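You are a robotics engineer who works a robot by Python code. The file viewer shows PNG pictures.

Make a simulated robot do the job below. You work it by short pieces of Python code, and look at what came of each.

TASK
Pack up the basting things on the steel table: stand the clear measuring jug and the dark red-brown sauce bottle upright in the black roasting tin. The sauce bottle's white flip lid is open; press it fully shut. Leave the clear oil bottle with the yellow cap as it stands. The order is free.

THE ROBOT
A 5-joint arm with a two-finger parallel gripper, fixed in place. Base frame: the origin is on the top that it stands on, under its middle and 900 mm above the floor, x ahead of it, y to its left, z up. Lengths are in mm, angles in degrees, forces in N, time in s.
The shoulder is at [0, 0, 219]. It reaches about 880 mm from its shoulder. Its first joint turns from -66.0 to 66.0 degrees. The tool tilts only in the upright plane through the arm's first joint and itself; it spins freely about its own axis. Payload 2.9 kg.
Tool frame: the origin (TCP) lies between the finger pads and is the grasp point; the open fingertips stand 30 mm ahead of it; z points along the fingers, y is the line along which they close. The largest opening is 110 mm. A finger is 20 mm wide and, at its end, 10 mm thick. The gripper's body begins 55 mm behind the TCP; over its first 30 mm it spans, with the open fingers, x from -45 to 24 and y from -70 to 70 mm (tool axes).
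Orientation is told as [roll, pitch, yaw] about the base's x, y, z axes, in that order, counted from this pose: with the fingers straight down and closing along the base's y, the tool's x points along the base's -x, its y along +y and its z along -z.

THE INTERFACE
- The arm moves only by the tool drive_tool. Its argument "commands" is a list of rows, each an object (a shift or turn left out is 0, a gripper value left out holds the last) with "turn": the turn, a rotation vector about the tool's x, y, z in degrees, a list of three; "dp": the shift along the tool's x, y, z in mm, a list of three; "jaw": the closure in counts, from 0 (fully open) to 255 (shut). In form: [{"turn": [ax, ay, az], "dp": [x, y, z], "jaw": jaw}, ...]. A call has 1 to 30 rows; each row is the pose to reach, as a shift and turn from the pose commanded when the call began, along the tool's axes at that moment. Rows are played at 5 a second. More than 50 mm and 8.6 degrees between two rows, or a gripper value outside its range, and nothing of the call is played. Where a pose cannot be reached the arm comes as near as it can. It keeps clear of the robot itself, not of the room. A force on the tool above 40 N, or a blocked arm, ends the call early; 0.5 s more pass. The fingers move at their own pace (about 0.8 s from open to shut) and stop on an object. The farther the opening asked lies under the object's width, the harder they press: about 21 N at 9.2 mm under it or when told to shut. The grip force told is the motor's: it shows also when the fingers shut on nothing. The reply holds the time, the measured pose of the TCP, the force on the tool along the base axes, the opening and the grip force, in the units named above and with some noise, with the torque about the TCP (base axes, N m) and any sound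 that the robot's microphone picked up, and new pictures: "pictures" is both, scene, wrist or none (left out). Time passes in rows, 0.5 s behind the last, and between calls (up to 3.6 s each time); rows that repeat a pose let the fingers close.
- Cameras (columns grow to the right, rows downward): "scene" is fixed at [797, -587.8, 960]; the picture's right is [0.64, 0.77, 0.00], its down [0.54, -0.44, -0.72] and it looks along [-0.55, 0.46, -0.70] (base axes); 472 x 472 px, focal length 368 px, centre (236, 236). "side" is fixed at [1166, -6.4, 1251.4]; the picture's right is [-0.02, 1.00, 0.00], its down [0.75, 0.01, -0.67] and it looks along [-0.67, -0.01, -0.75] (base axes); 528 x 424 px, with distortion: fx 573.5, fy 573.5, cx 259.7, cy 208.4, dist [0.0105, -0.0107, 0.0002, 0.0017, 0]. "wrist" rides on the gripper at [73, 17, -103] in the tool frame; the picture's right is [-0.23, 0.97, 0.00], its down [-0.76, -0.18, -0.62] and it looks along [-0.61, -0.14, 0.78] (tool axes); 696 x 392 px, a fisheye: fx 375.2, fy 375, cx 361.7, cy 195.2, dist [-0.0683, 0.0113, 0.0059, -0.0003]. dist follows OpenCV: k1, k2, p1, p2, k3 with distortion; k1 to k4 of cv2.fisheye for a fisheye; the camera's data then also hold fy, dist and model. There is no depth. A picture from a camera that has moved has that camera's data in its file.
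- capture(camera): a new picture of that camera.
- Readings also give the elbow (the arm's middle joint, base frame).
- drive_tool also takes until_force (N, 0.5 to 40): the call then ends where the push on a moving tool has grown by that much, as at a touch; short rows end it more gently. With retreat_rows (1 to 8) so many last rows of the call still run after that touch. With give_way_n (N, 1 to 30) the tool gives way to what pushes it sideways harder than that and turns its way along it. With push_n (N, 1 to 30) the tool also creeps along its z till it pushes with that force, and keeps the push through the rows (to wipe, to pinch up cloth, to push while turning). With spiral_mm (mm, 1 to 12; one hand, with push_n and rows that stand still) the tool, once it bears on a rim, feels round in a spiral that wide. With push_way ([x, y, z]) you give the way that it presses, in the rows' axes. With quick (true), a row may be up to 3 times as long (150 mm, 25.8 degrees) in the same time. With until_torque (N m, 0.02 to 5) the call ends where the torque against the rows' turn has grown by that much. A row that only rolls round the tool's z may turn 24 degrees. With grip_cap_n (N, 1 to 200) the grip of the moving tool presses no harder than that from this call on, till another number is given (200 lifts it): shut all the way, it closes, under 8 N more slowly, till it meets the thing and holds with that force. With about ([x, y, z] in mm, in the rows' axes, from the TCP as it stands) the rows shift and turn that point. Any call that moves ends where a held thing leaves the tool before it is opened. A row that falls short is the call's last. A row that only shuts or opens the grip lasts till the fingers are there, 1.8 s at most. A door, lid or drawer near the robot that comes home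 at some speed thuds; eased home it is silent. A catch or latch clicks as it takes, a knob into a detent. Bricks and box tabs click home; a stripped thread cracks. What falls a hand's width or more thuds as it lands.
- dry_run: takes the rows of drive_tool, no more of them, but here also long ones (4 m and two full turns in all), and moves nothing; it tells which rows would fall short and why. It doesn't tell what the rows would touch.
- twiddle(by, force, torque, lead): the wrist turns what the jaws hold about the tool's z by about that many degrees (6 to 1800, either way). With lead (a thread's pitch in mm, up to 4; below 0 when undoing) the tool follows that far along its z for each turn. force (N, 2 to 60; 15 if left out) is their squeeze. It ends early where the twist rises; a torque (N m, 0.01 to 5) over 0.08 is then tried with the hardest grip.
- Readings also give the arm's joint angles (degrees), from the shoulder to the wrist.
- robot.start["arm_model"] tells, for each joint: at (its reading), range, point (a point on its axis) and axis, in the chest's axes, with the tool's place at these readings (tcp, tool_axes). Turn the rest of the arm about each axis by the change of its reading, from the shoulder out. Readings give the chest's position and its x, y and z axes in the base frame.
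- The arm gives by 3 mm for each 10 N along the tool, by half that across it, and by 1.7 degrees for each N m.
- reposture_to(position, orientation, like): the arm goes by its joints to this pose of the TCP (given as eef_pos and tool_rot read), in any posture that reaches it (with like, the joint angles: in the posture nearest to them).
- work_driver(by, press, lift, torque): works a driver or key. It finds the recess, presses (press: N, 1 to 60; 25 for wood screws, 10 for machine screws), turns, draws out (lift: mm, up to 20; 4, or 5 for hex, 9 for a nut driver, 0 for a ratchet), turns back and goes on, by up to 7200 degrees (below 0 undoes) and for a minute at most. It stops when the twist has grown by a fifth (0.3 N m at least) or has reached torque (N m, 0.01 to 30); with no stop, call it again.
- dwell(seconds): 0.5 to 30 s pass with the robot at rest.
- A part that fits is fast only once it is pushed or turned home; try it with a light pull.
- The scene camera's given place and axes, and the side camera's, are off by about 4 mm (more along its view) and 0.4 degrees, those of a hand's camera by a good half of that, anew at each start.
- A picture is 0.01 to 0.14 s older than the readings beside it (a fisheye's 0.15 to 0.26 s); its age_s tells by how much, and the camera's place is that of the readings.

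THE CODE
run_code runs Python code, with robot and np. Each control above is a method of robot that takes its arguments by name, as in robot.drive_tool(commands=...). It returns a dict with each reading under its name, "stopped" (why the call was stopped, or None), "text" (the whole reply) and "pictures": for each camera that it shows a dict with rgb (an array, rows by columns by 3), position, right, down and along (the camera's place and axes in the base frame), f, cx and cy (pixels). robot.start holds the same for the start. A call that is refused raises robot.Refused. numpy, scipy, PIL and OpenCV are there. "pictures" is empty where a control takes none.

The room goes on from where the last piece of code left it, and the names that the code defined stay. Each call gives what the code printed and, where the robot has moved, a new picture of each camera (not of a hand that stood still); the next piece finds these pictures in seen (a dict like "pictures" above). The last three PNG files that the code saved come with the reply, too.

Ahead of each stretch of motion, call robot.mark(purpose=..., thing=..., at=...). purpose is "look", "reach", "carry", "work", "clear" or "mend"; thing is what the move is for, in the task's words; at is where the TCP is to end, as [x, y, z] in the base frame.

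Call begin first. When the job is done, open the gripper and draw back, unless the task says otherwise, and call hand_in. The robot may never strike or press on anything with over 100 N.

Request:
begin()

```text
The code runs in /workdir/runs/start0.
time: 0.0
eef_pos: [436.9, 141.8, 367.5]
tool_rot: [0.0, 0.0, -0.1]
contact_force: [0.1, -0.4, 0.4]
ft_torque: [-0.01, 0.01, 0.0]
grip_width: 110.0
grip_force: 0.1
joint angles: [-18.0, 15.5, 0.0, 74.4, 0.0, 90.1, 18.0]
elbow: [109.8, 36.3, 537.8]
chest position: [-0.1, 0.2, 219.4]
chest axes: [[1.0, 0.0, 0.0], [0.0, 1.0, 0.0], [0.0, 0.0, 1.0]]
at 0 s; pictures: scene, wrist, side
```

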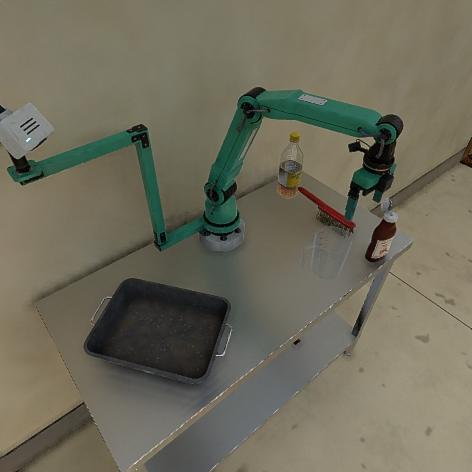

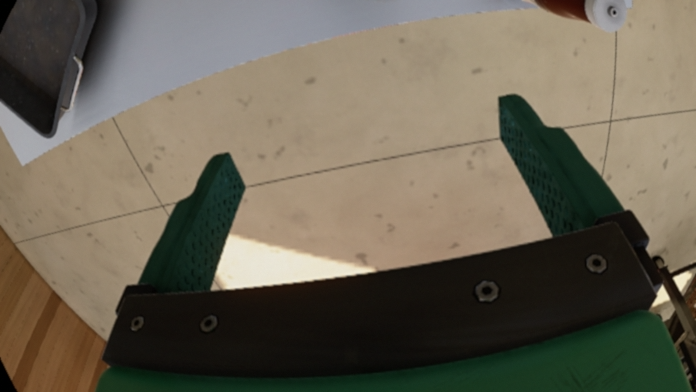

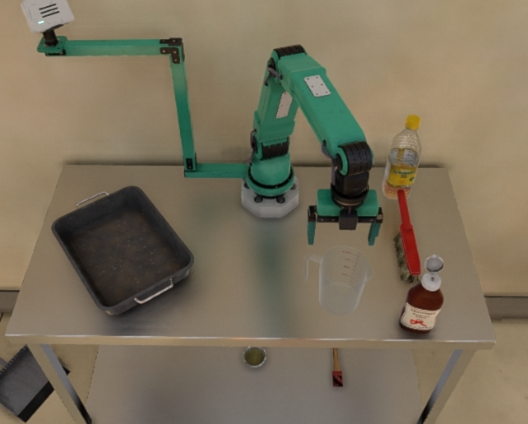

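```python
import cv2, os
from PIL import Image
print({k:(v if k!='pictures' else None) for k,v in robot.start.items()})
P=robot.start['pictures']
for k,v in P.items():
    print(k,{a:(b if a!='rgb' else b.shape) for a,b in v.items()})
def crop(im,box,s,name):
    x0,y0,x1,y1=box
    c=cv2.resize(im[y0:y1,x0:x1],None,fx=s,fy=s,interpolation=cv2.INTER_CUBIC)
    Image.fromarray(c).save(name)
crop(P['scene']['rgb'],(270,120,430,300),6,'a.png')
crop(P['side']['rgb'],(290,180,480,350),6,'b.png')
crop(P['wrist']['rgb'],(496,0,696,100),5,'c.png')
```

```text
{'stopped': None, 'text': 'time: 0.0\neef_pos: [436.9, 141.8, 367.5]\ntool_rot: [0.0, 0.0, -0.1]\ncontact_force: [0.1, -0.4, 0.4]\nft_torque: [-0.01, 0.01, 0.0]\ngrip_width: 110.0\ngrip_force: 0.1\njoint angles: [-18.0, 15.5, 0.0, 74.4, 0.0, 90.1, 18.0]\nelbow: [109.8, 36.3, 537.8]\nchest position: [-0.1, 0.2, 219.4]\nchest axes: [[1.0, 0.0, 0.0], [0.0, 1.0, 0.0], [0.0, 0.0, 1.0]]', 'time': 0.0, 'eef_pos': [436.9, 141.8, 367.5], 'tool_rot': [0.0, 0.0, -0.1], 'contact_force': [0.1, -0.4, 0.4], 'ft_torque': [-0.01, 0.01, 0.0], 'grip_width': 110.0, 'grip_force': 0.1, 'joint angles': [-18.0, 15.5, 0.0, 74.4, 0.0, 90.1, 18.0], 'elbow': [109.8, 36.3, 537.8], 'chest position': [-0.1, 0.2, 219.4], 'chest axes': [[1.0, 0.0, 0.0], [0.0, 1.0, 0.0], [0.0, 0.0, 1.0]], 'pictures': None, 'arm_model': {'at': [-18.03, 15.53, 0.0, 74.4, 0.0, 90.06, 18.03], 'range': [[-64.0, 64.0], [-84.0, 118.0], [0.0, 0.0], [2.0, 147.0], [0.0, 0.0], [-107.0, 124.0], [-172.0, 172.0]], 'point': [[0.0, 0.0, -119.0], [0.0, 0.0, 0.0], [26.0, 8.5, 98.3], [113.2, 36.9, 319.8], [216.6, 70.5, 349.0], [436.5, 142.1, 349.3], [436.5, 142.1, 283.3]], 'axis': [[0.0, 0.0, -1.0], [-0.3095, 0.9509, 0.0], [0.0, 0.0, 0.0], [-0.3095, 0.9509, 0.0], [0.0, 0.0, 0.0], [-0.3095, 0.9509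, 0.0], [0.0001, 0.0, -1.0]], 'slides': [False, False, False, False, False, False, False], 'tcp': [436.5, 142.1, 148.3], 'tool_axes': [[-1.0, 0.0, -0.0001], [0.0, 1.0, 0.0], [0.0001, 0.0, -1.0]]}}
scene {'position': array([ 797. , -587.8,  960. ]), 'right': array([0.6381, 0.7699, 0.    ]), 'down': array([ 0.5354, -0.4437, -0.7187]), 'along': array([-0.5533,  0.4586, -0.6953]), 'f': 368.1, 'cx': 236.0, 'cy': 236.0, 'age_s': 0.103, 'rgb': (472, 472, 3)}
wrist {'position': array([362.6, 159.6, 469.7]), 'right': array([ 2.267e-01,  9.739e-01, -4.000e-04]), 'down': array([ 0.7616, -0.177 ,  0.6234]), 'along': array([ 0.607 , -0.1417, -0.7819]), 'f': 375.2, 'cx': 361.7, 'cy': 195.2, 'fy': 375.0, 'dist': array([-0.0683,  0.0113,  0.0059, -0.0003]), 'model': 'fisheye', 'age_s': 0.226, 'rgb': (392, 696, 3)}
side {'position': array([1166. ,   -6.4, 1251.4]), 'right': array([-0.0153,  0.9999,  0.    ]), 'down': array([ 0.7451,  0.0114, -0.6669]), 'along': array([-0.6668, -0.0102, -0.7452]), 'f': 573.5, 'cx': 259.7, 'cy': 208.4, 'fy': 573.5, 'dist': array([ 0.0105, -0.0107,  0.0002,  0.0017,  0.    ]), 'model': 'radial', 'age_s': 0.104, 'rgb': (424, 528, 3)}
at 0 s; pictures: a.png, b.png, c.png
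```

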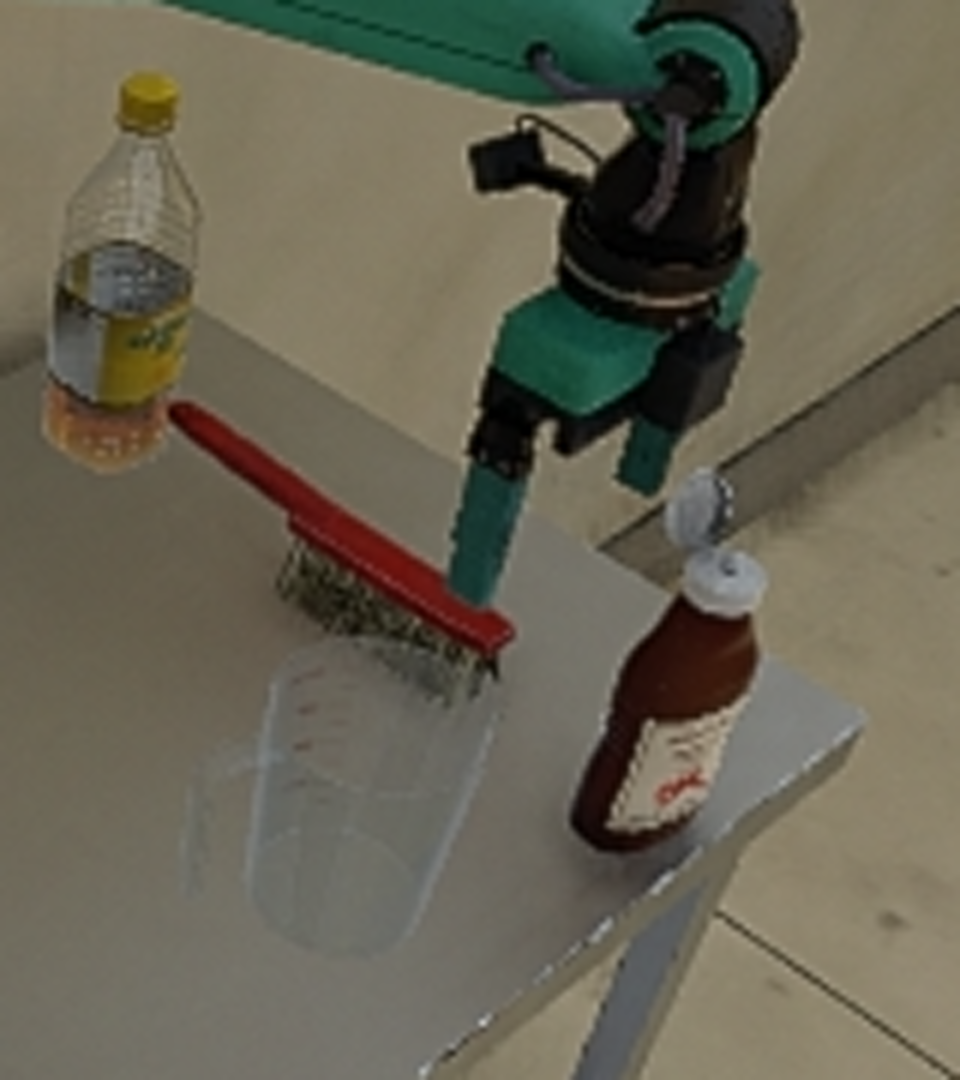

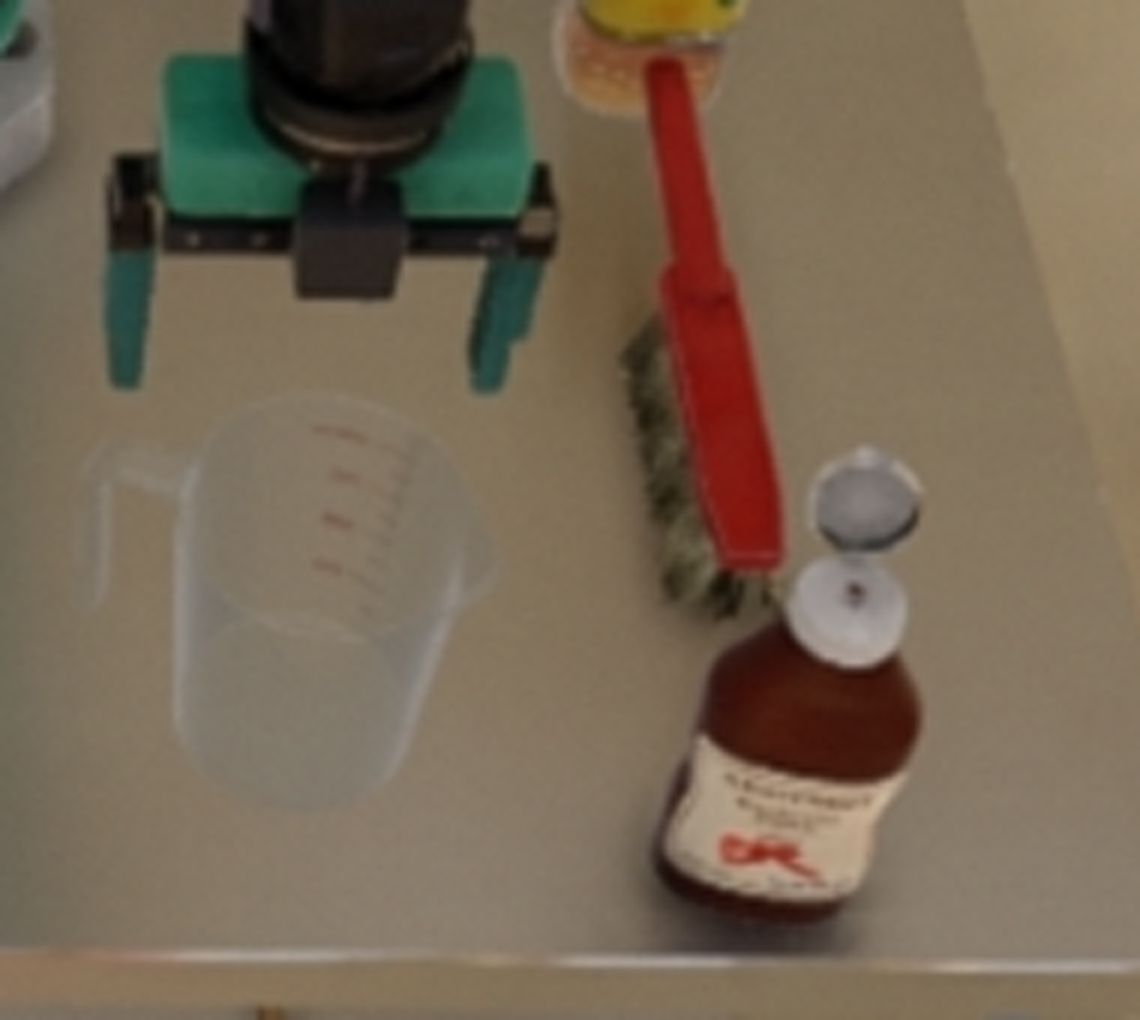

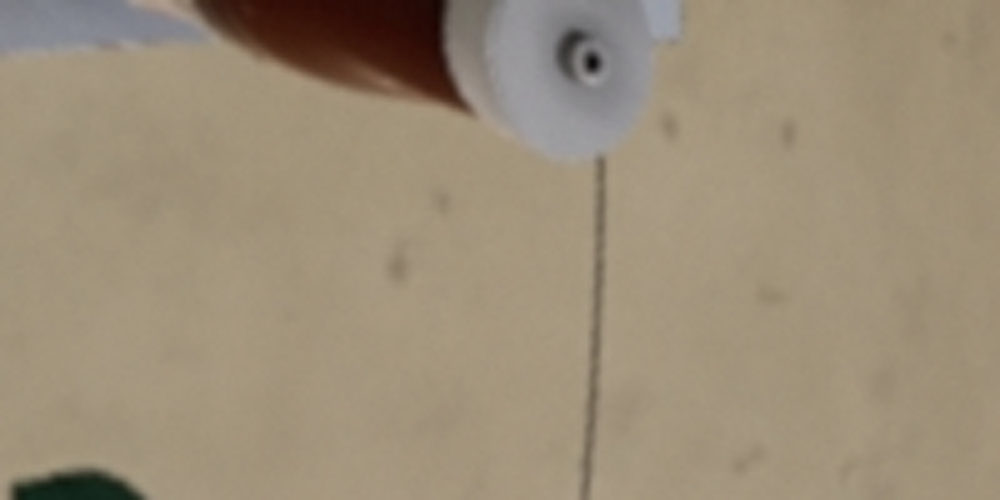

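```python
def ray(c,u,v):
    K=np.array([[c['f'],0,c['cx']],[0,c.get('fy',c['f']),c['cy']],[0,0,1.]])
    p=np.array([[[u,v]]],float)
    if c.get('model')=='fisheye':
        q=cv2.fisheye.undistortPoints(p,K,np.array(c['dist'],float))[0,0]
    elif c.get('model')=='radial':
        q=cv2.undistortPoints(p,K,np.array(c['dist'],float))[0,0]
    else: q=[(u-c['cx'])/c['f'],(v-c['cy'])/c['f']]
    d=q[0]*np.array(c['right'])+q[1]*np.array(c['down'])+np.array(c['along'])
    return np.array(c['position'],float),d/np.linalg.norm(d)
def proj(c,X):
    X=np.atleast_2d(np.array(X,float))-c['position']
    Q=np.stack([X@c['right'],X@c['down'],X@c['along']],1)
    K=np.array([[c['f'],0,c['cx']],[0,c.get('fy',c['f']),c['cy']],[0,0,1.]])
    if c.get('model')=='fisheye':
        r=np.hypot(Q[:,0],Q[:,1]); th=np.arctan2(r,Q[:,2]); k=c['dist']
        td=th*(1+k[0]*th**2+k[1]*th**4+k[2]*th**6+k[3]*th**8)
        s=td/np.maximum(r,1e-9)
        return np.stack([K[0,0]*Q[:,0]*s+K[0,2],K[1,1]*Q[:,1]*s+K[1,2]],1)
    d=np.array(c['dist'],float) if c.get('model')=='radial' else np.zeros(5)
    return cv2.projectPoints(Q.reshape(-1,1,3),np.zeros(3),np.zeros(3),K,d)[0].reshape(-1,2)
def onz(c,u,v,z):
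    o,d=ray(c,u,v); return o+d*(z-o[2])/d[2]
def tri(obs):
    A=np.zeros((3,3));b=np.zeros(3);rs=[ray(*o) for o in obs]
    for o,d in rs:
        M=np.eye(3)-np.outer(d,d);A+=M;b+=M@o
    X=np.linalg.solve(A,b)
    return X.round(1),[round(float(np.linalg.norm(np.cross(X-o,d))),1) for o,d in rs]
def avg(cam,n=8):
    ims=[]
    for i in range(n):
        r=robot.capture(camera=cam); c=r['pictures'][cam]; ims.append(c['rgb'].astype(float))
    c=dict(c); c['rgb']=np.clip(np.mean(ims,0),0,255).astype(np.uint8); c['f32']=np.mean(ims,0); return c
S0=avg('scene',12);D0=avg('side',12);W0=avg('wrist',6)
print(robot.capture(camera='scene')['text'])
def view(c,box,s,name,pts=None,gain=None,grid=True):
    x0,y0,x1,y1=box
    im=c.get('f32',c['rgb']).astype(np.float32)[y0:y1,x0:x1]
    if gain:
        lo,hi=np.percentile(im,gain); im=(im-lo)/(hi-lo)*255
    im=np.clip(cv2.resize(im,None,fx=s,fy=s,interpolation=cv2.INTER_CUBIC),0,255).astype(np.uint8).copy()
    if grid:
        st=10 if (x1-x0)<250 else 50
        for x in range((x0//st+1)*st,x1,st):
            X=int((x-x0+.5)*s); cv2.line(im,(X,0),(X,8),(255,255,0),1); cv2.putText(im,str(x),(X-12,20),0,.4,(255,255,0),1)
        for y in range((y0//st+1)*st,y1,st):
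            Y=int((y-y0+.5)*s); cv2.line(im,(0,Y),(8,Y),(255,255,0),1); cv2.putText(im,str(y),(10,Y+4),0,.4,(255,255,0),1)
    if pts is not None:
        for X,col in pts:
            for u,v in proj(c,X):
                cv2.circle(im,(int(round((u-x0+.5)*s-.5)),int(round((v-y0+.5)*s-.5))),1,col,-1)
    Image.fromarray(im).save(name)
view(S0,(290,190,410,290),9,'a.png',gain=(1,99.8))
view(D0,(295,235,385,325),11,'b.png',gain=(2,99.8))
view(D0,(385,245,460,340),11,'c.png')
```

```text
taken
at 0 s; pictures: a.png, b.png, c.png
```

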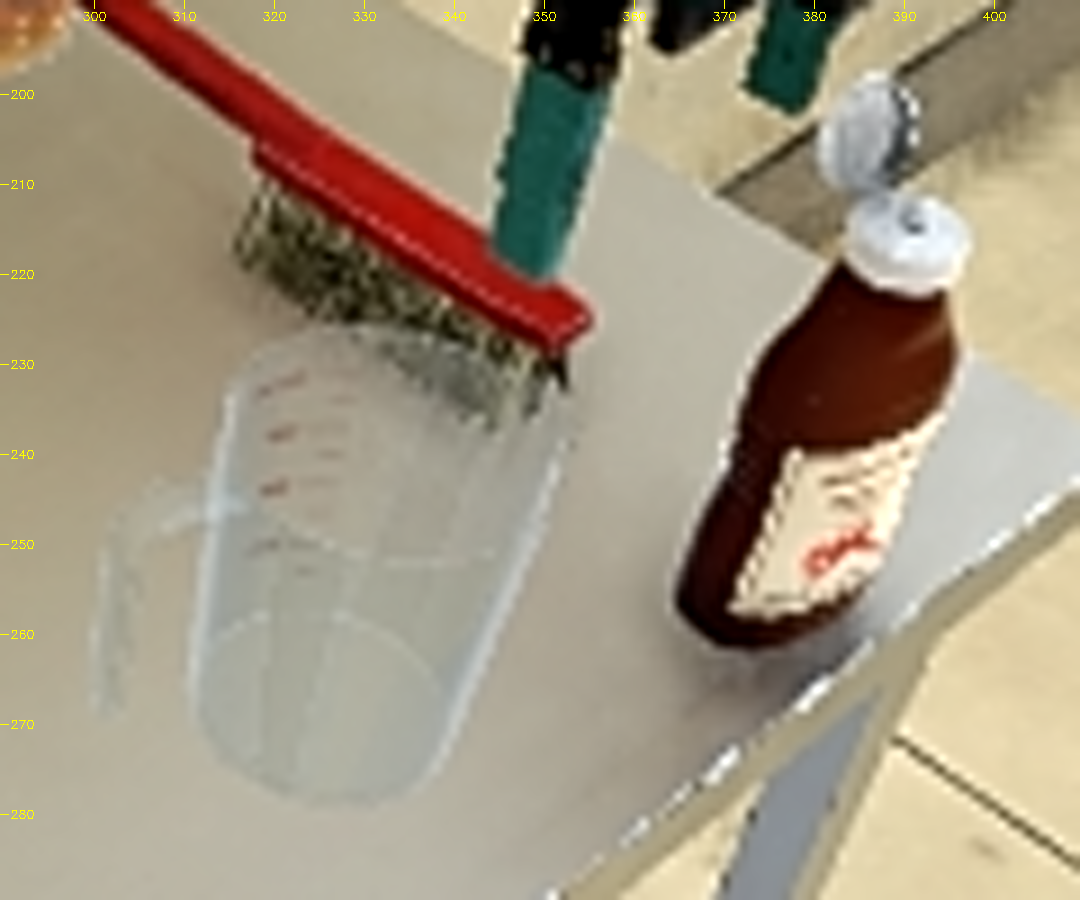

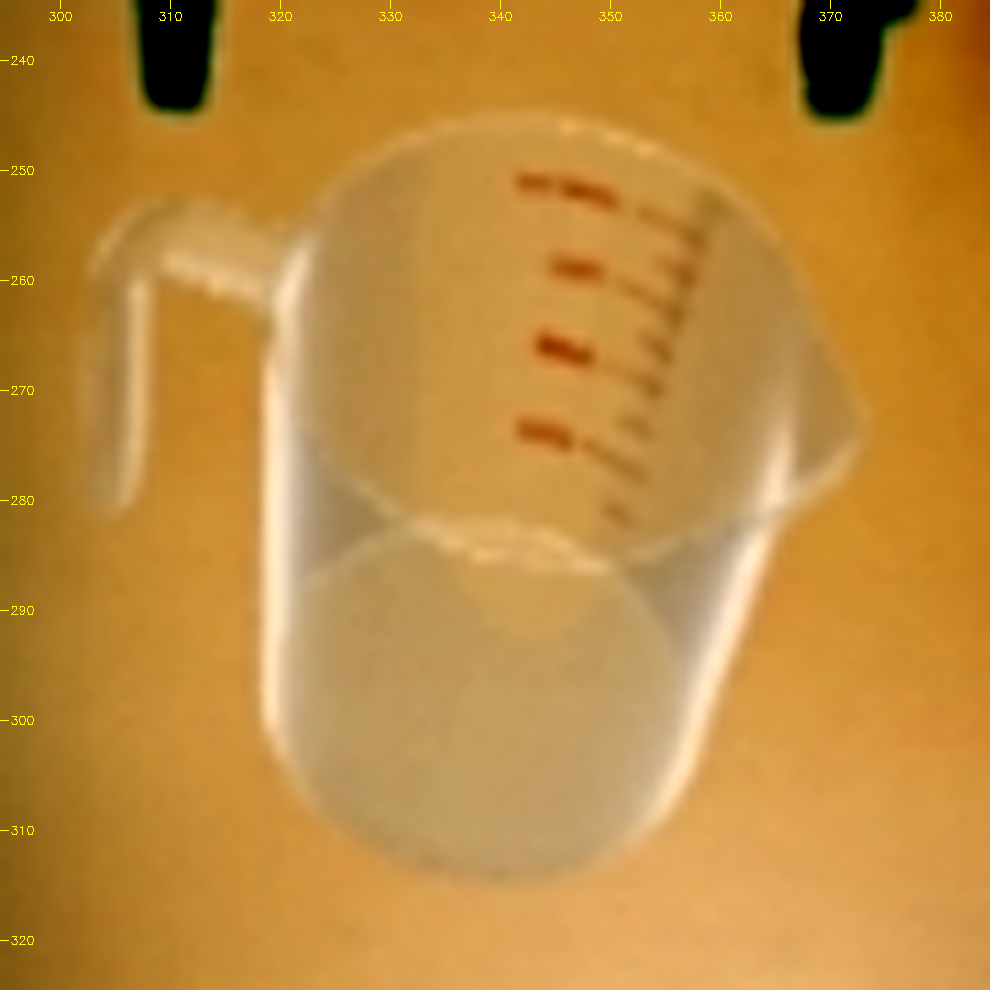

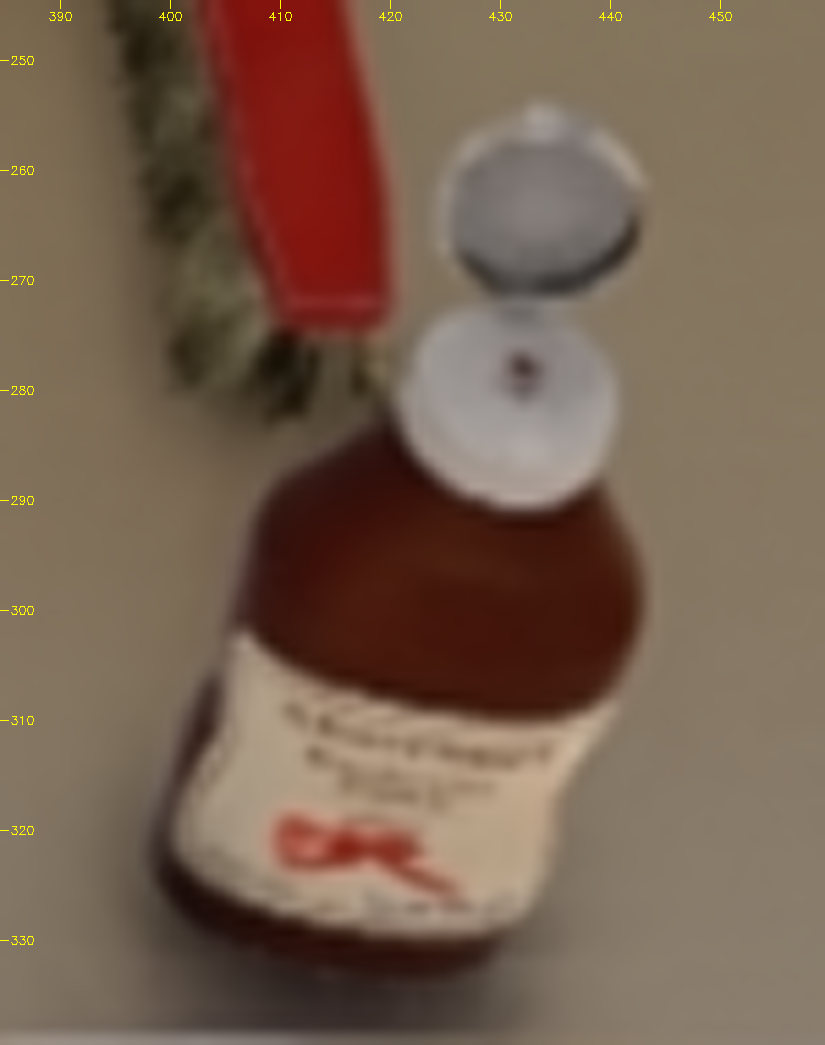

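```python
print('nozzle',tri([(S0,391,213.7),(D0,432,277.8)]), tri([(S0,391,213.7),(D0,432,277.8),(W0,613.7,12)]))
print('lid tip',tri([(S0,386.5,198),(D0,434,255)]))
print('lid ctr',tri([(S0,386,204.5),(D0,433.6,263.3)]))
print('hinge',tri([(S0,386.5,211.5),(D0,431.7,272.3)]))
print('jug bottom',tri([(S0,325.5,268.3),(D0,339,298.3)]),onz(S0,325.5,268.3,0),onz(D0,339,298.3,0))
print('jug rim',tri([(S0,333.5,239),(D0,343.5,265.5)]))
print('handle end',tri([(S0,301.5,269),(D0,304,281)]))
print('spout',onz(D0,373,274,140))
print('finger tips',tri([(S0,347.5,219.5),(D0,310.5,243)]),tri([(S0,376.5,201),(D0,370.7,243.5)]))
print('table corner',tri([(S0,414,239),(D0,495,341)]))
view(S0,(70,265,245,400),6,'a.png',gain=(0.5,99.8))
view(D0,(40,175,205,325),6,'b.png',gain=(0.5,99.8))
view(W0,(560,0,660,60),10,'c.png')
```

```text
nozzle (array([422.7, 365.6, 193.6]), [1.3, 1.3]) (array([426.5, 362.3, 198.5]), [2.7, 2.3, 1.9])
lid tip (array([391.6, 366.1, 237.3]), [0.7, 0.7])
lid ctr (array([395.4, 370.3, 211.3]), [1.0, 1.0])
hinge (array([405. , 369.1, 189.5]), [1.5, 1.5])
jug bottom (array([349.4, 185.3,  -5.7]), [0.4, 0.4]) [352.45780368 180.41338076   0.        ] [352.63355535 184.538695     0.        ]
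jug rim (array([353.8, 180.4, 142.8]), [0.4, 0.4])
handle end (array([316.6,  95. ,  25.5]), [1.4, 1.4])
spout [374.84933635 248.3991924  140.        ]
finger tips (array([434. ,  86.5, 330.8]), [1.2, 1.2]) (array([435.5, 208.6, 331.6]), [0.0, 0.0])
table corner (array([464.4, 555. ,  -8. ]), [0.8, 0.8])
at 0 s; pictures: a.png, b.png, c.png
```

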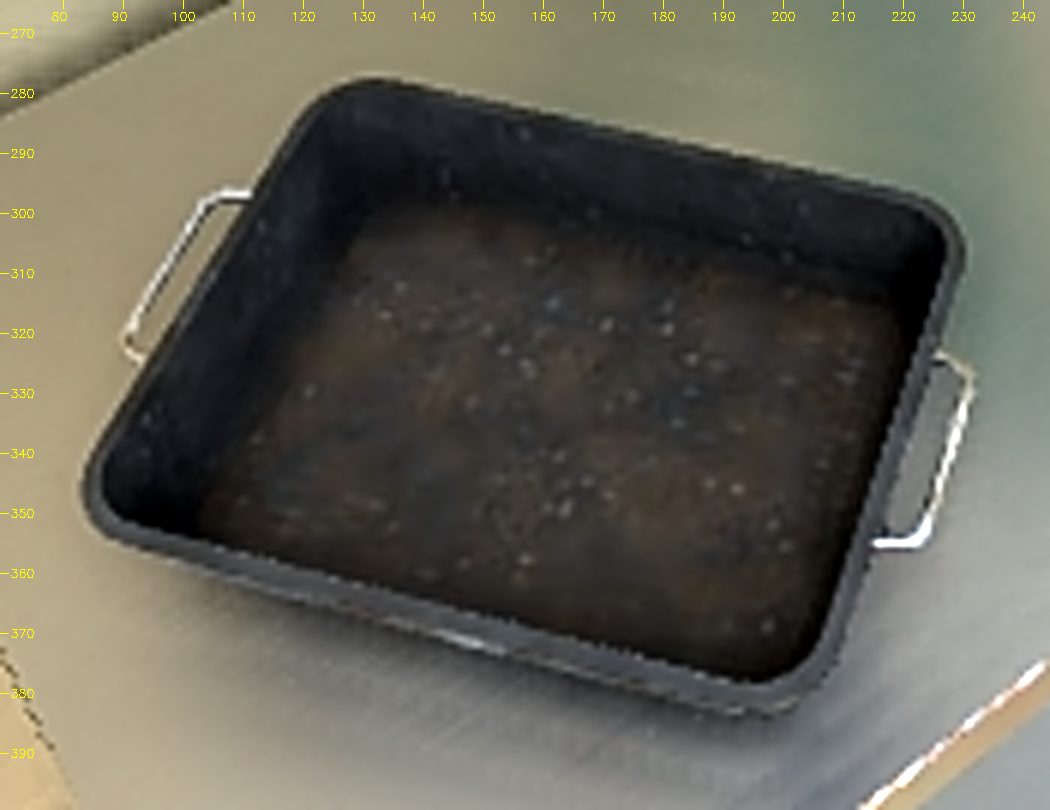

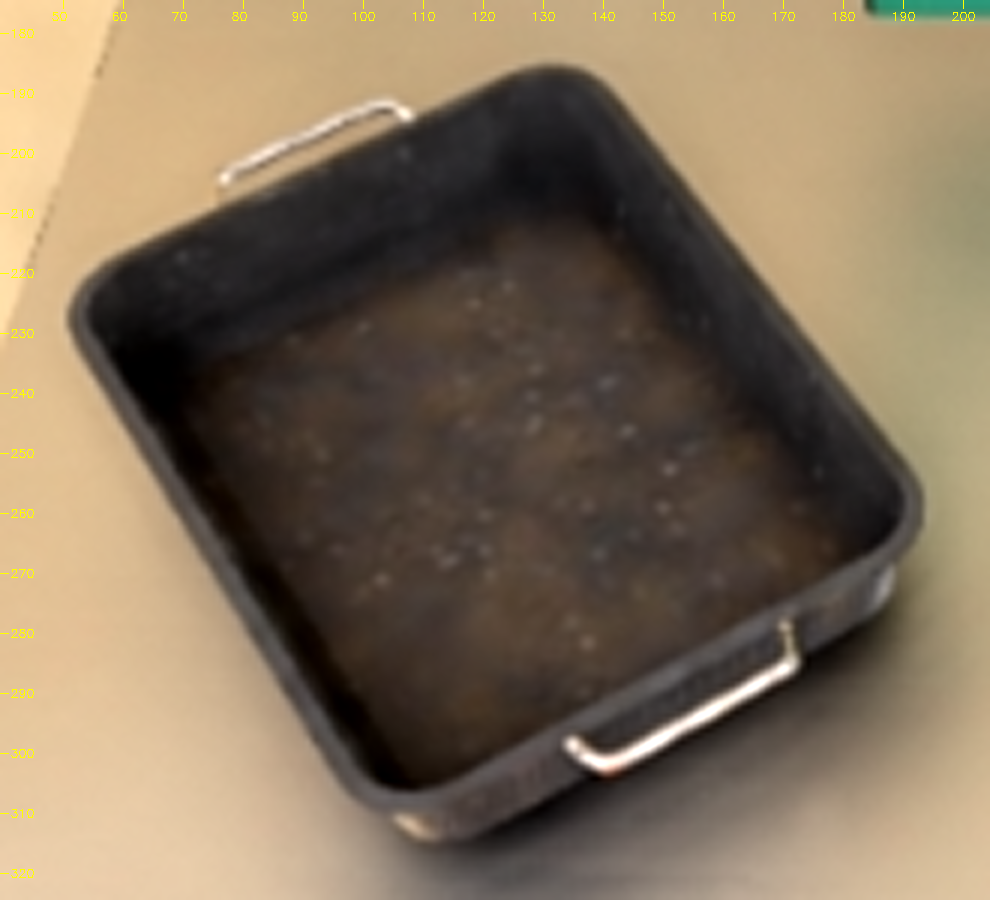

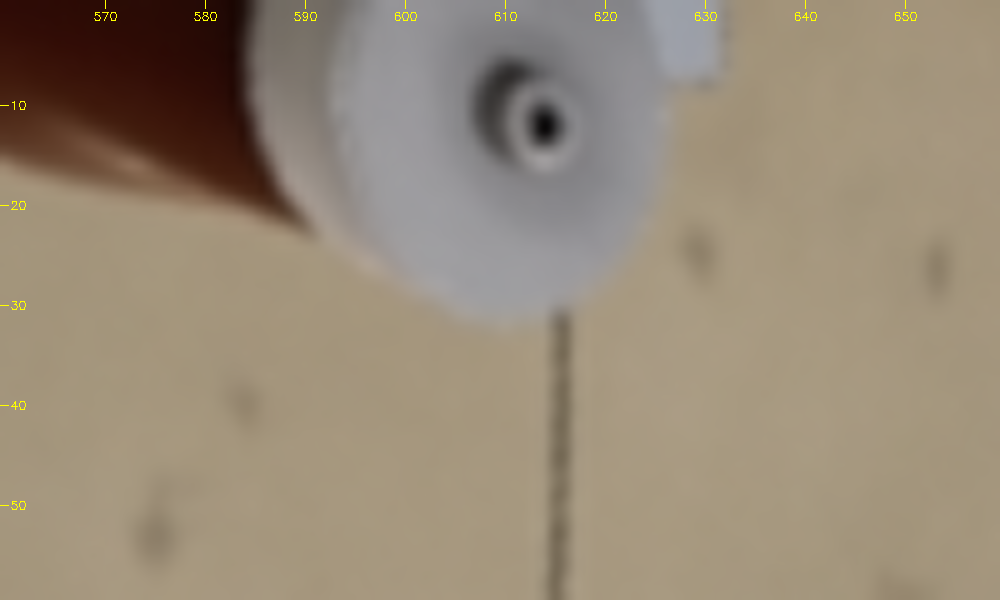

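```python
from scipy.optimize import least_squares
from scipy.spatial.transform import Rotation as Rot
pairs={'sp1':((121,329.3),(100.2,229)),'sp2':((136.3,312.2),(124,222)),'sp3':((170.5,318.6),(144,246.3)),'sp4':((180.8,319.3),(151.2,252.6)),
'sp5':((184.7,324.3),(150,259)),'sp6':((192.5,346),(137.2,281.3)),'sp7':((157,358),(103,271.2)),'sp8':((163.5,349.2),(114,267.8))}
for k,(a,b) in pairs.items(): print(k,tri([(S0,*a),(D0,*b)]))
oth={'h1':((105,297),(104,191.5)),'h2':((91,321),(77,204)),'h3':((231,327),(171.5,285)),'h4':((223,354.5),(140,302)),
'pole_top':((139,133),(174,46)),'pole_end':((22,172),(50,46)),'pole_cam':((22,128),(47,10)),'pole_foot':((162,242),(190,170)),'oilcap':((294.5,135),(413,119)),'brush_end':((353,225),(414.5,272)),'brush_tip':((299.5,188),(401,190.5))}
for k,(a,b) in oth.items(): print(k,tri([(S0,*a),(D0,*b)]))
view(S0,(335,130,410,230),10,'a.png')
view(D0,(295,170,395,255),10,'b.png')
view(S0,(0,90,260,270),4,'c.png')
```

```text
sp1 (array([ 129.5, -473.8,    3.7]), [4.1, 4.1])
sp2 (array([ 105.8, -410. ,    6.4]), [3.2, 3.2])
sp3 (array([ 189.4, -340.6,    2.1]), [3.2, 3.2])
sp4 (array([ 210.8, -317.8,    1.5]), [3.0, 3.0])
sp5 (array([ 232.1, -318.1,    0.6]), [2.8, 2.8])
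sp6 (array([ 305.9, -341.2,    1. ]), [2.6, 2.6])
sp7 (array([ 272.6, -438.3,   -1.2]), [3.3, 3.3])
sp8 (array([ 262.2, -410.4,    0.5]), [3.4, 3.4])
h1 (array([  44.5, -467. ,   68.3]), [3.7, 3.7])
h2 (array([  93.7, -533.5,   66.5]), [2.5, 2.5])
h3 (array([ 354.9, -238.7,   57.2]), [2.1, 2.1])
h4 (array([ 407.8, -308.7,   60.7]), [2.3, 2.3])
pole_top (array([ -27.2, -228.5,  492.8]), [0.2, 0.2])
pole_end (array([  -9.7, -517.4,  504.6]), [2.8, 2.8])
pole_cam (array([  21.4, -486.3,  611.4]), [1.0, 1.0])
pole_foot (array([ -22. , -225.8,   93.2]), [4.3, 4.3])
oilcap (array([-29.5, 380.9, 274.7]), [1.7, 1.7])
brush_end (array([305.5, 374.2,  54.9]), [0.7, 0.7])
brush_tip (array([ 32.8, 378.2,  66.1]), [1.4, 1.4])
at 0 s; pictures: a.png, b.png, c.png
```

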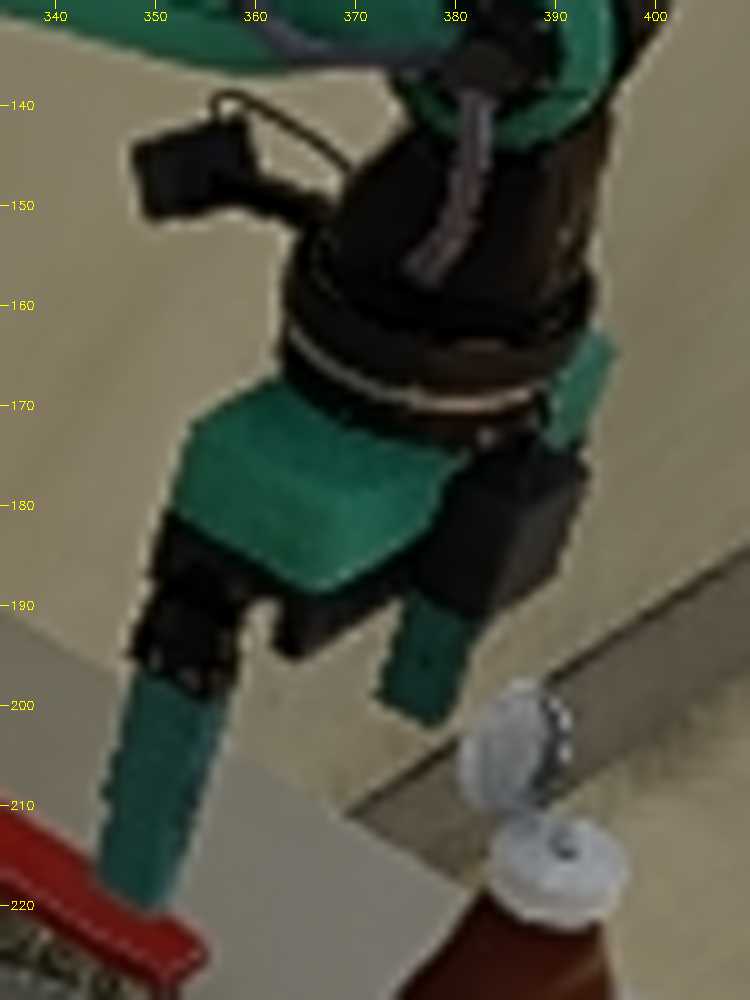

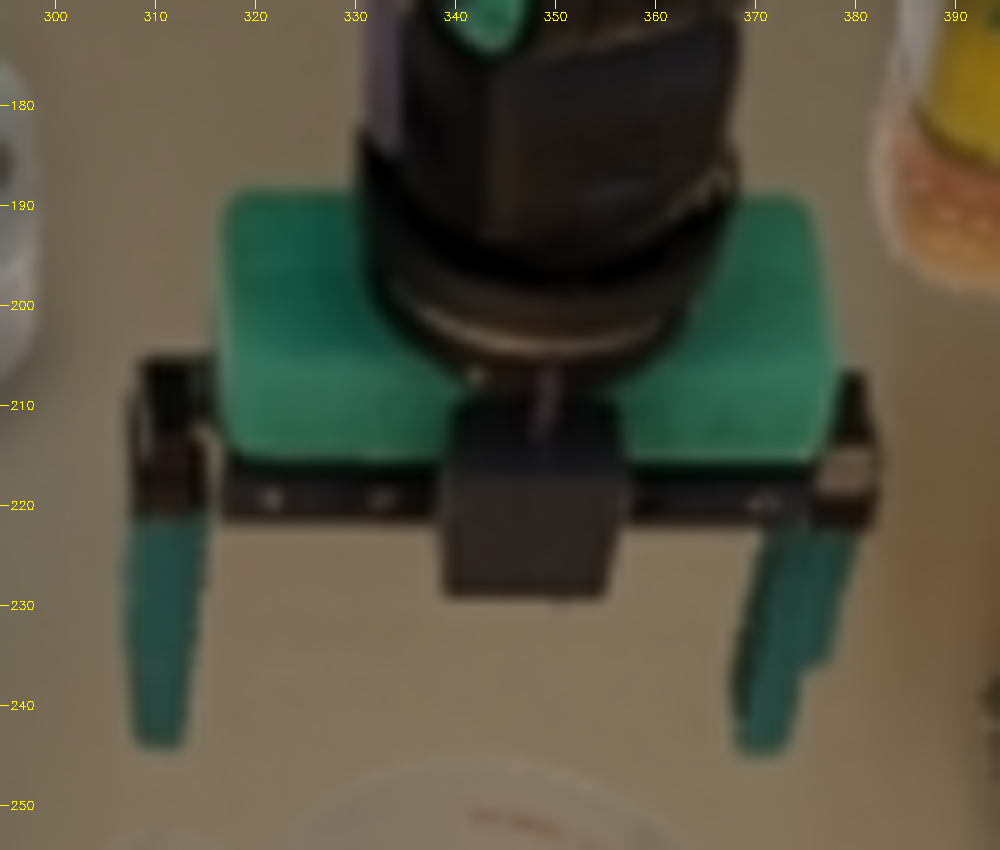

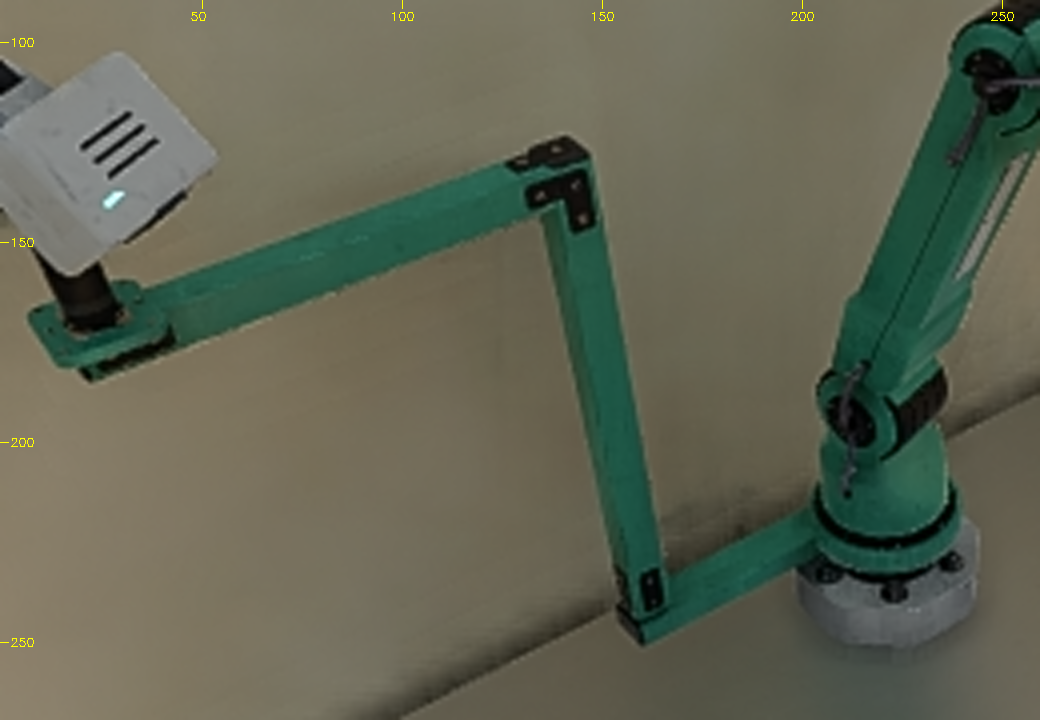

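```python
def adj(c,p):
    c=dict(c);R=Rot.from_rotvec(np.radians(p[3:6])).as_matrix()
    c['position']=np.array(c['position'])+p[:3]
    for k in('right','down','along'): c[k]=R@np.array(c[k])
    return c
# known points: finger tips (centre of end face, front edge)
known=[('S',[436.7,142-65,337.5],(347,219.3)),('S',[436.7,142+55,337.5],(375.3,201)),
       ('D',[446,142-60,337.5],(310.3,244.3)),('D',[446,142+60,337.5],(370.6,245)),
       ('D',[436.7+45,142,422.5],(346.8,229.3))]
free=[(a,b,3.0,2.5) for a,b in pairs.values()]+[((391,213.7),(432,277.8),None,None),((325.5,268.3),(339,298.3),1,3),((414,239),(495,341),0,4),((294.5,135),(413,119),None,None),((139,133),(174,46),None,None)]
X0=np.array([tri([(S0,*a),(D0,*b)])[0] for a,b,_,_ in free])
def res(p):
    s=adj(S0,p[:6]);d=adj(D0,p[6:12]);X=p[12:].reshape(-1,3);r=[]
    r+=list(p[:3]/3.5)+list(p[3:6]/.3)+list(p[6:9]/3.5)+list(p[9:12]/.3)
    for k,Y,uv in known: r+=list((proj(s if k=='S' else d,Y)[0]-uv)/.5)
    for (a,b,z,sz),Y in zip(free,X):
        r+=list((proj(s,Y)[0]-a)/.6)+list((proj(d,Y)[0]-b)/.6)
        if z is not None: r.append((Y[2]-z)/sz)
    r+=list((proj(W0,X[8])[0]-(613.9,12))/3)
    return np.array(r)
o=least_squares(res,np.r_[np.zeros(12),X0.ravel()]);pS,pD=o.x[:6],o.x[6:12]
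print(pS.round(2),pD.round(2),o.cost);print(o.x[12:].reshape(-1,3).round(1));print(o.fun[12:22].round(1))
S=adj(S0,pS);D=adj(D0,pD)
def circ(c,r,n=60,r2=None,ang=0):
    t=np.linspace(0,2*np.pi,n,endpoint=False);r2=r if r2 is None else r2;a=np.radians(ang)
    x,y=r*np.cos(t),r2*np.sin(t)
    return np.stack([c[0]+x*np.cos(a)-y*np.sin(a),c[1]+x*np.sin(a)+y*np.cos(a),c[2]+0*t],1)
def fitcirc(obs,x0,fixz=None):
    def f(p):
        z=p[2] if fixz is None else fixz
        return [np.linalg.norm(onz(c,u,v,z)[:2]-p[:2])-p[3] for c,u,v in obs]+[1e-3*(p[2]-x0[2])]
    o=least_squares(f,x0);return o.x.round(1),np.abs(o.fun).max().round(1)
rim=[(D,*p) for p in[(342,244.8),(330,248.2),(322,256),(319.8,265),(323,275),(331,282),(345,286.3),(355,284.5),(353,247.5),(362,253.5)]]+[(S,*p) for p in[(330,225.5),(321,227.5),(315,233),(314.5,242),(322,249),(335,252.3),(344,251)]]
print('rim',fitcirc(rim,[355,177,148,55]))
bot=[(D,*p) for p in[(339,281.7),(330,283.5),(322,288.5),(319.5,303),(326,311),(339,314.8),(350,312.5),(356,306),(355,293)]]+[(S,*p) for p in[(324,257.5),(315,260),(311,267),(316,275.5),(326,279),(335,277),(338.5,272),(334,261)]]
print('bot',fitcirc(bot,[355,177,0,45]))
print('handle top',tri([(S,305.5,245),(D,309,255.5)]),'end',tri([(S,301.5,269),(D,304,281)]),'root',tri([(S,315.5,244),(D,320.5,258.5)]))
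print('spout',onz(D,373.3,273.5,147))
for nm,c,pts in[('S',S,[(125,274),(232,299),(204,387),(79,352)]),('D',D,[(135,180),(197,261),(104,314),(47,224)])]:
    print(nm,[onz(c,u,v,72).round() for u,v in pts])
print('lid tip',tri([(S,386.5,198),(D,434,255)]),'ctr',tri([(S,386,204.5),(D,433.6,263.3)]),'hinge',tri([(S,386.5,211.5),(D,431.7,272.3)]))
```

```text
[ 1.33 -2.88  1.38  0.13 -0.32  0.25] [ 0.18 -1.21 -6.17 -0.22  0.1  -0.13] 12.05195070206603
[[ 1.325e+02 -4.766e+02  3.000e+00]
 [ 1.071e+02 -4.131e+02  3.500e+00]
 [ 1.933e+02 -3.436e+02  2.900e+00]
 [ 2.149e+02 -3.207e+02  2.900e+00]
 [ 2.367e+02 -3.211e+02  2.800e+00]
 [ 3.102e+02 -3.439e+02  3.200e+00]
 [ 2.780e+02 -4.406e+02  2.600e+00]
 [ 2.667e+02 -4.130e+02  2.900e+00]
 [ 4.277e+02  3.590e+02  1.981e+02]
 [ 3.551e+02  1.791e+02  3.000e-01]
 [ 4.702e+02  5.447e+02 -6.000e-01]
 [-2.990e+01  3.784e+02  2.710e+02]
 [-3.270e+01 -2.306e+02  4.865e+02]]
[-0.4  0.3 -0.6 -0.3  0.6 -0.9 -0.4 -1.3 -0.4  2.9]
rim (array([352.4, 178.9, 139.6,  59.6]), np.float64(3.2))
bot (array([354.9, 176.6,   1.4,  48.8]), np.float64(2.8))
handle top (array([314.5,  97.6, 130.4]), [2.7, 2.7]) end (array([321.2,  90.3,  28.7]), [0.9, 0.9]) root (array([330.6, 123.7, 135. ]), [0.4, 0.4])
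spout [381.42997658 242.68225156 147.        ]
S [array([   8., -384.,   72.]), array([ 293., -185.,   72.]), array([ 454., -402.,   72.]), array([ 172., -601.,   72.])]
D [array([   6., -387.,   72.]), array([ 294., -183.,   72.]), array([ 451., -389.,   72.]), array([ 174., -597.,   72.])]
lid tip (array([395.2, 360.5, 239.3]), [0.9, 0.9]) ctr (array([399.1, 364.4, 213.7]), [0.6, 0.6]) hinge (array([409. , 362.9, 192.3]), [0.1, 0.1])
at 0 s; pictures: none, as the robot has not moved
```

```python
R0=np.diag([-1.,1,-1])
def Ry(yaw): return Rot.from_euler('z',yaw,degrees=True).as_matrix()@R0
cmd={'p':np.array([436.6,142.0,367.5]),'yaw':0.0,'jaw':0}
def jw(mm): return int(round(np.clip(255*(1-mm/110),0,255)))
def path(pts,blend=40,n=400):
    pts=[np.array(p,float) for p in pts];out=[pts[0]]
    for i in range(1,len(pts)-1):
        a,b,c=pts[i-1],pts[i],pts[i+1];bl=blend[i-1] if hasattr(blend,'__len__') else blend
        la,lc=np.linalg.norm((b-a)[:3]),np.linalg.norm((c-b)[:3])
        p0=b+(a-b)*min(bl/la,.5);p2=b+(c-b)*min(bl/lc,.5)
        for t in np.linspace(0,1,20): out.append((1-t)**2*p0+2*t*(1-t)*b+t*t*p2)
    out.append(pts[-1]);return np.array(out)
def plan(way,v=40,w=7.5,blend=40,acc=12):
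    # way: [x,y,z,yaw,jaw]
    Q=path([[*cmd['p'],cmd['yaw'],cmd['jaw']]]+list(way),blend)
    d=np.diff(Q,axis=0);ds=np.maximum(np.linalg.norm(d[:,:3],axis=1),np.abs(d[:,3])*v/w)+1e-9
    s=np.r_[0,np.cumsum(ds)];L=s[-1]
    vp=min(v,np.sqrt(L*acc));ta=vp/acc;T=L/vp+ta;n=int(np.ceil(T));t=np.arange(1,n+1)*T/n
    q=np.where(t<ta,.5*acc*t**2,np.where(t<T-ta,vp*(t-ta/2),L-.5*acc*(T-t)**2))
    return np.stack([np.interp(q,s,Q[:,k]) for k in range(5)],1)
def rows(Q):
    R=Ry(cmd['yaw'])
    return [{'dp':[float(x) for x in R.T@(q[:3]-cmd['p'])],'turn':[0,0,float(-(q[3]-cmd['yaw']))],'jaw':int(round(q[4]))} for q in np.array(Q,float)]
def play(Q,quiet=False,**kw):
    global last
    Q=np.array(Q,float);assert len(Q)<=30,len(Q)
    last=r=robot.drive_tool(commands=rows(Q),**kw)
    if r['stopped'] or 'push_n' in kw: cmd.update(p=np.array(r['eef_pos'],float),yaw=r['tool_rot'][2] if abs(Q[-1,3]-cmd['yaw'])>.01 else cmd['yaw'],jaw=Q[-1,4])
    else: cmd.update(p=Q[-1,:3].copy(),yaw=Q[-1,3],jaw=Q[-1,4])
    if not quiet: print(len(Q),'rows; stopped:',r['stopped']);print('\n'.join(l for l in r['text'].split('\n') if not l.startswith(('chest','elbow'))))
    return r
J=np.array([354,178.]);ha=np.radians(-112);hd=np.array([np.cos(ha),np.sin(ha)])
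g=J+88*hd;print(g)
Q=plan([[*g,200,68,jw(56)]])
print(robot.dry_run(commands=rows(Q))['text'])
robot.mark(purpose='reach',thing='clear measuring jug',at=[float(g[0]),float(g[1]),115])
r=play(Q)
```

```text
[321.03461978  96.4078208 ]
every row is in reach
13 rows; stopped: None
time: 3.2
eef_pos: [321.5, 97.2, 199.0]
tool_rot: [-0.1, -0.1, 68.3]
contact_force: [0.0, 0.4, -0.4]
ft_torque: [0.0, 0.01, -0.01]
grip_width: 56.6
grip_force: 0.1
joint angles: [-16.7, 0.5, 0.0, 121.9, 0.0, 57.5, -51.5]
joints allow a turn about the tool's z of: [220.0, -120.0]
at 3 s; pictures: scene, wrist, side
```

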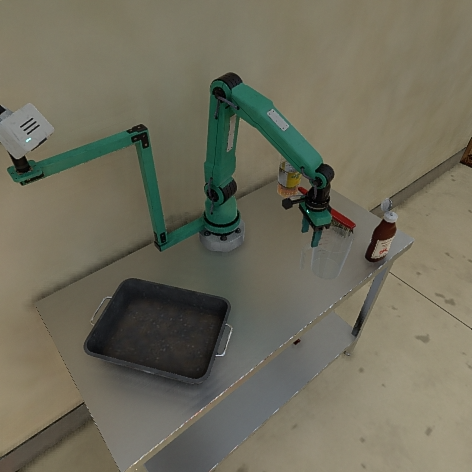

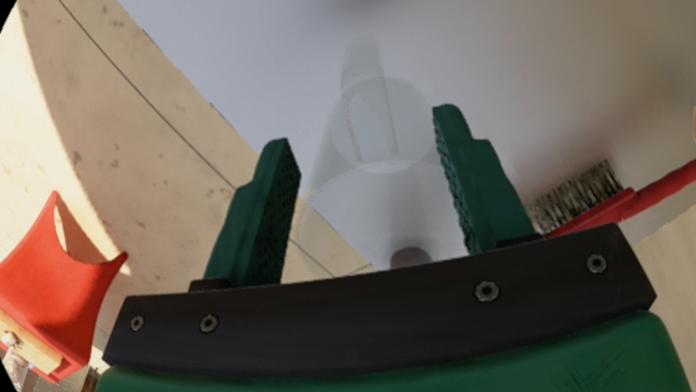

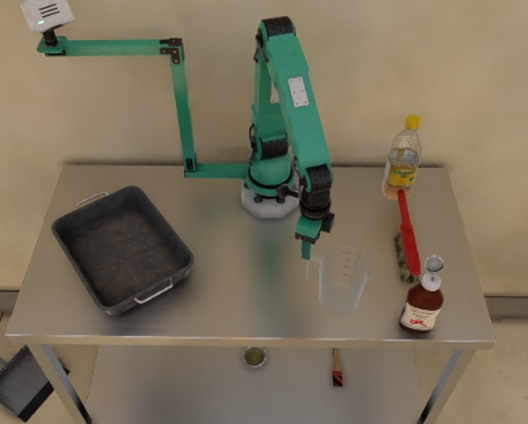

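```python
W1=avg('wrist',8);S1=adj(avg('scene',6),pS);D1=adj(avg('side',6),pD)
hn=np.array([-hd[1],hd[0]])
H=np.array([[*(J+r_*hd+s*hn),z] for s in(-9,9) for r_,z in[(x,135) for x in range(58,88,3)]+[(94,z) for z in range(30,128,4)]])
def tips(r):
    R=Rot.from_euler('xyz',r['tool_rot'],degrees=True).as_matrix()@R0;w=r['grip_width']/2
    return np.array([np.array(r['eef_pos'])+R@[x,s*(w+y),30] for x in(-10,10) for s in(-1,1) for y in(0,10)])
ov=[(circ([*J,141],58),(255,0,0)),(circ([*J,0],48),(0,255,0)),(H,(0,0,255)),(tips(last),(255,255,0))]
view(W1,(250,10,490,290),4,'a.png',pts=ov,gain=(35,97))
view(W1,(310,20,430,190),6,'b.png',gain=(1,99))
view(D1,(280,215,385,325),9,'c.png',pts=ov)
print(W1['position'])
```

```text
[278.6  34.1 303.6]
at 3 s; pictures: a.png, b.png, c.png
```

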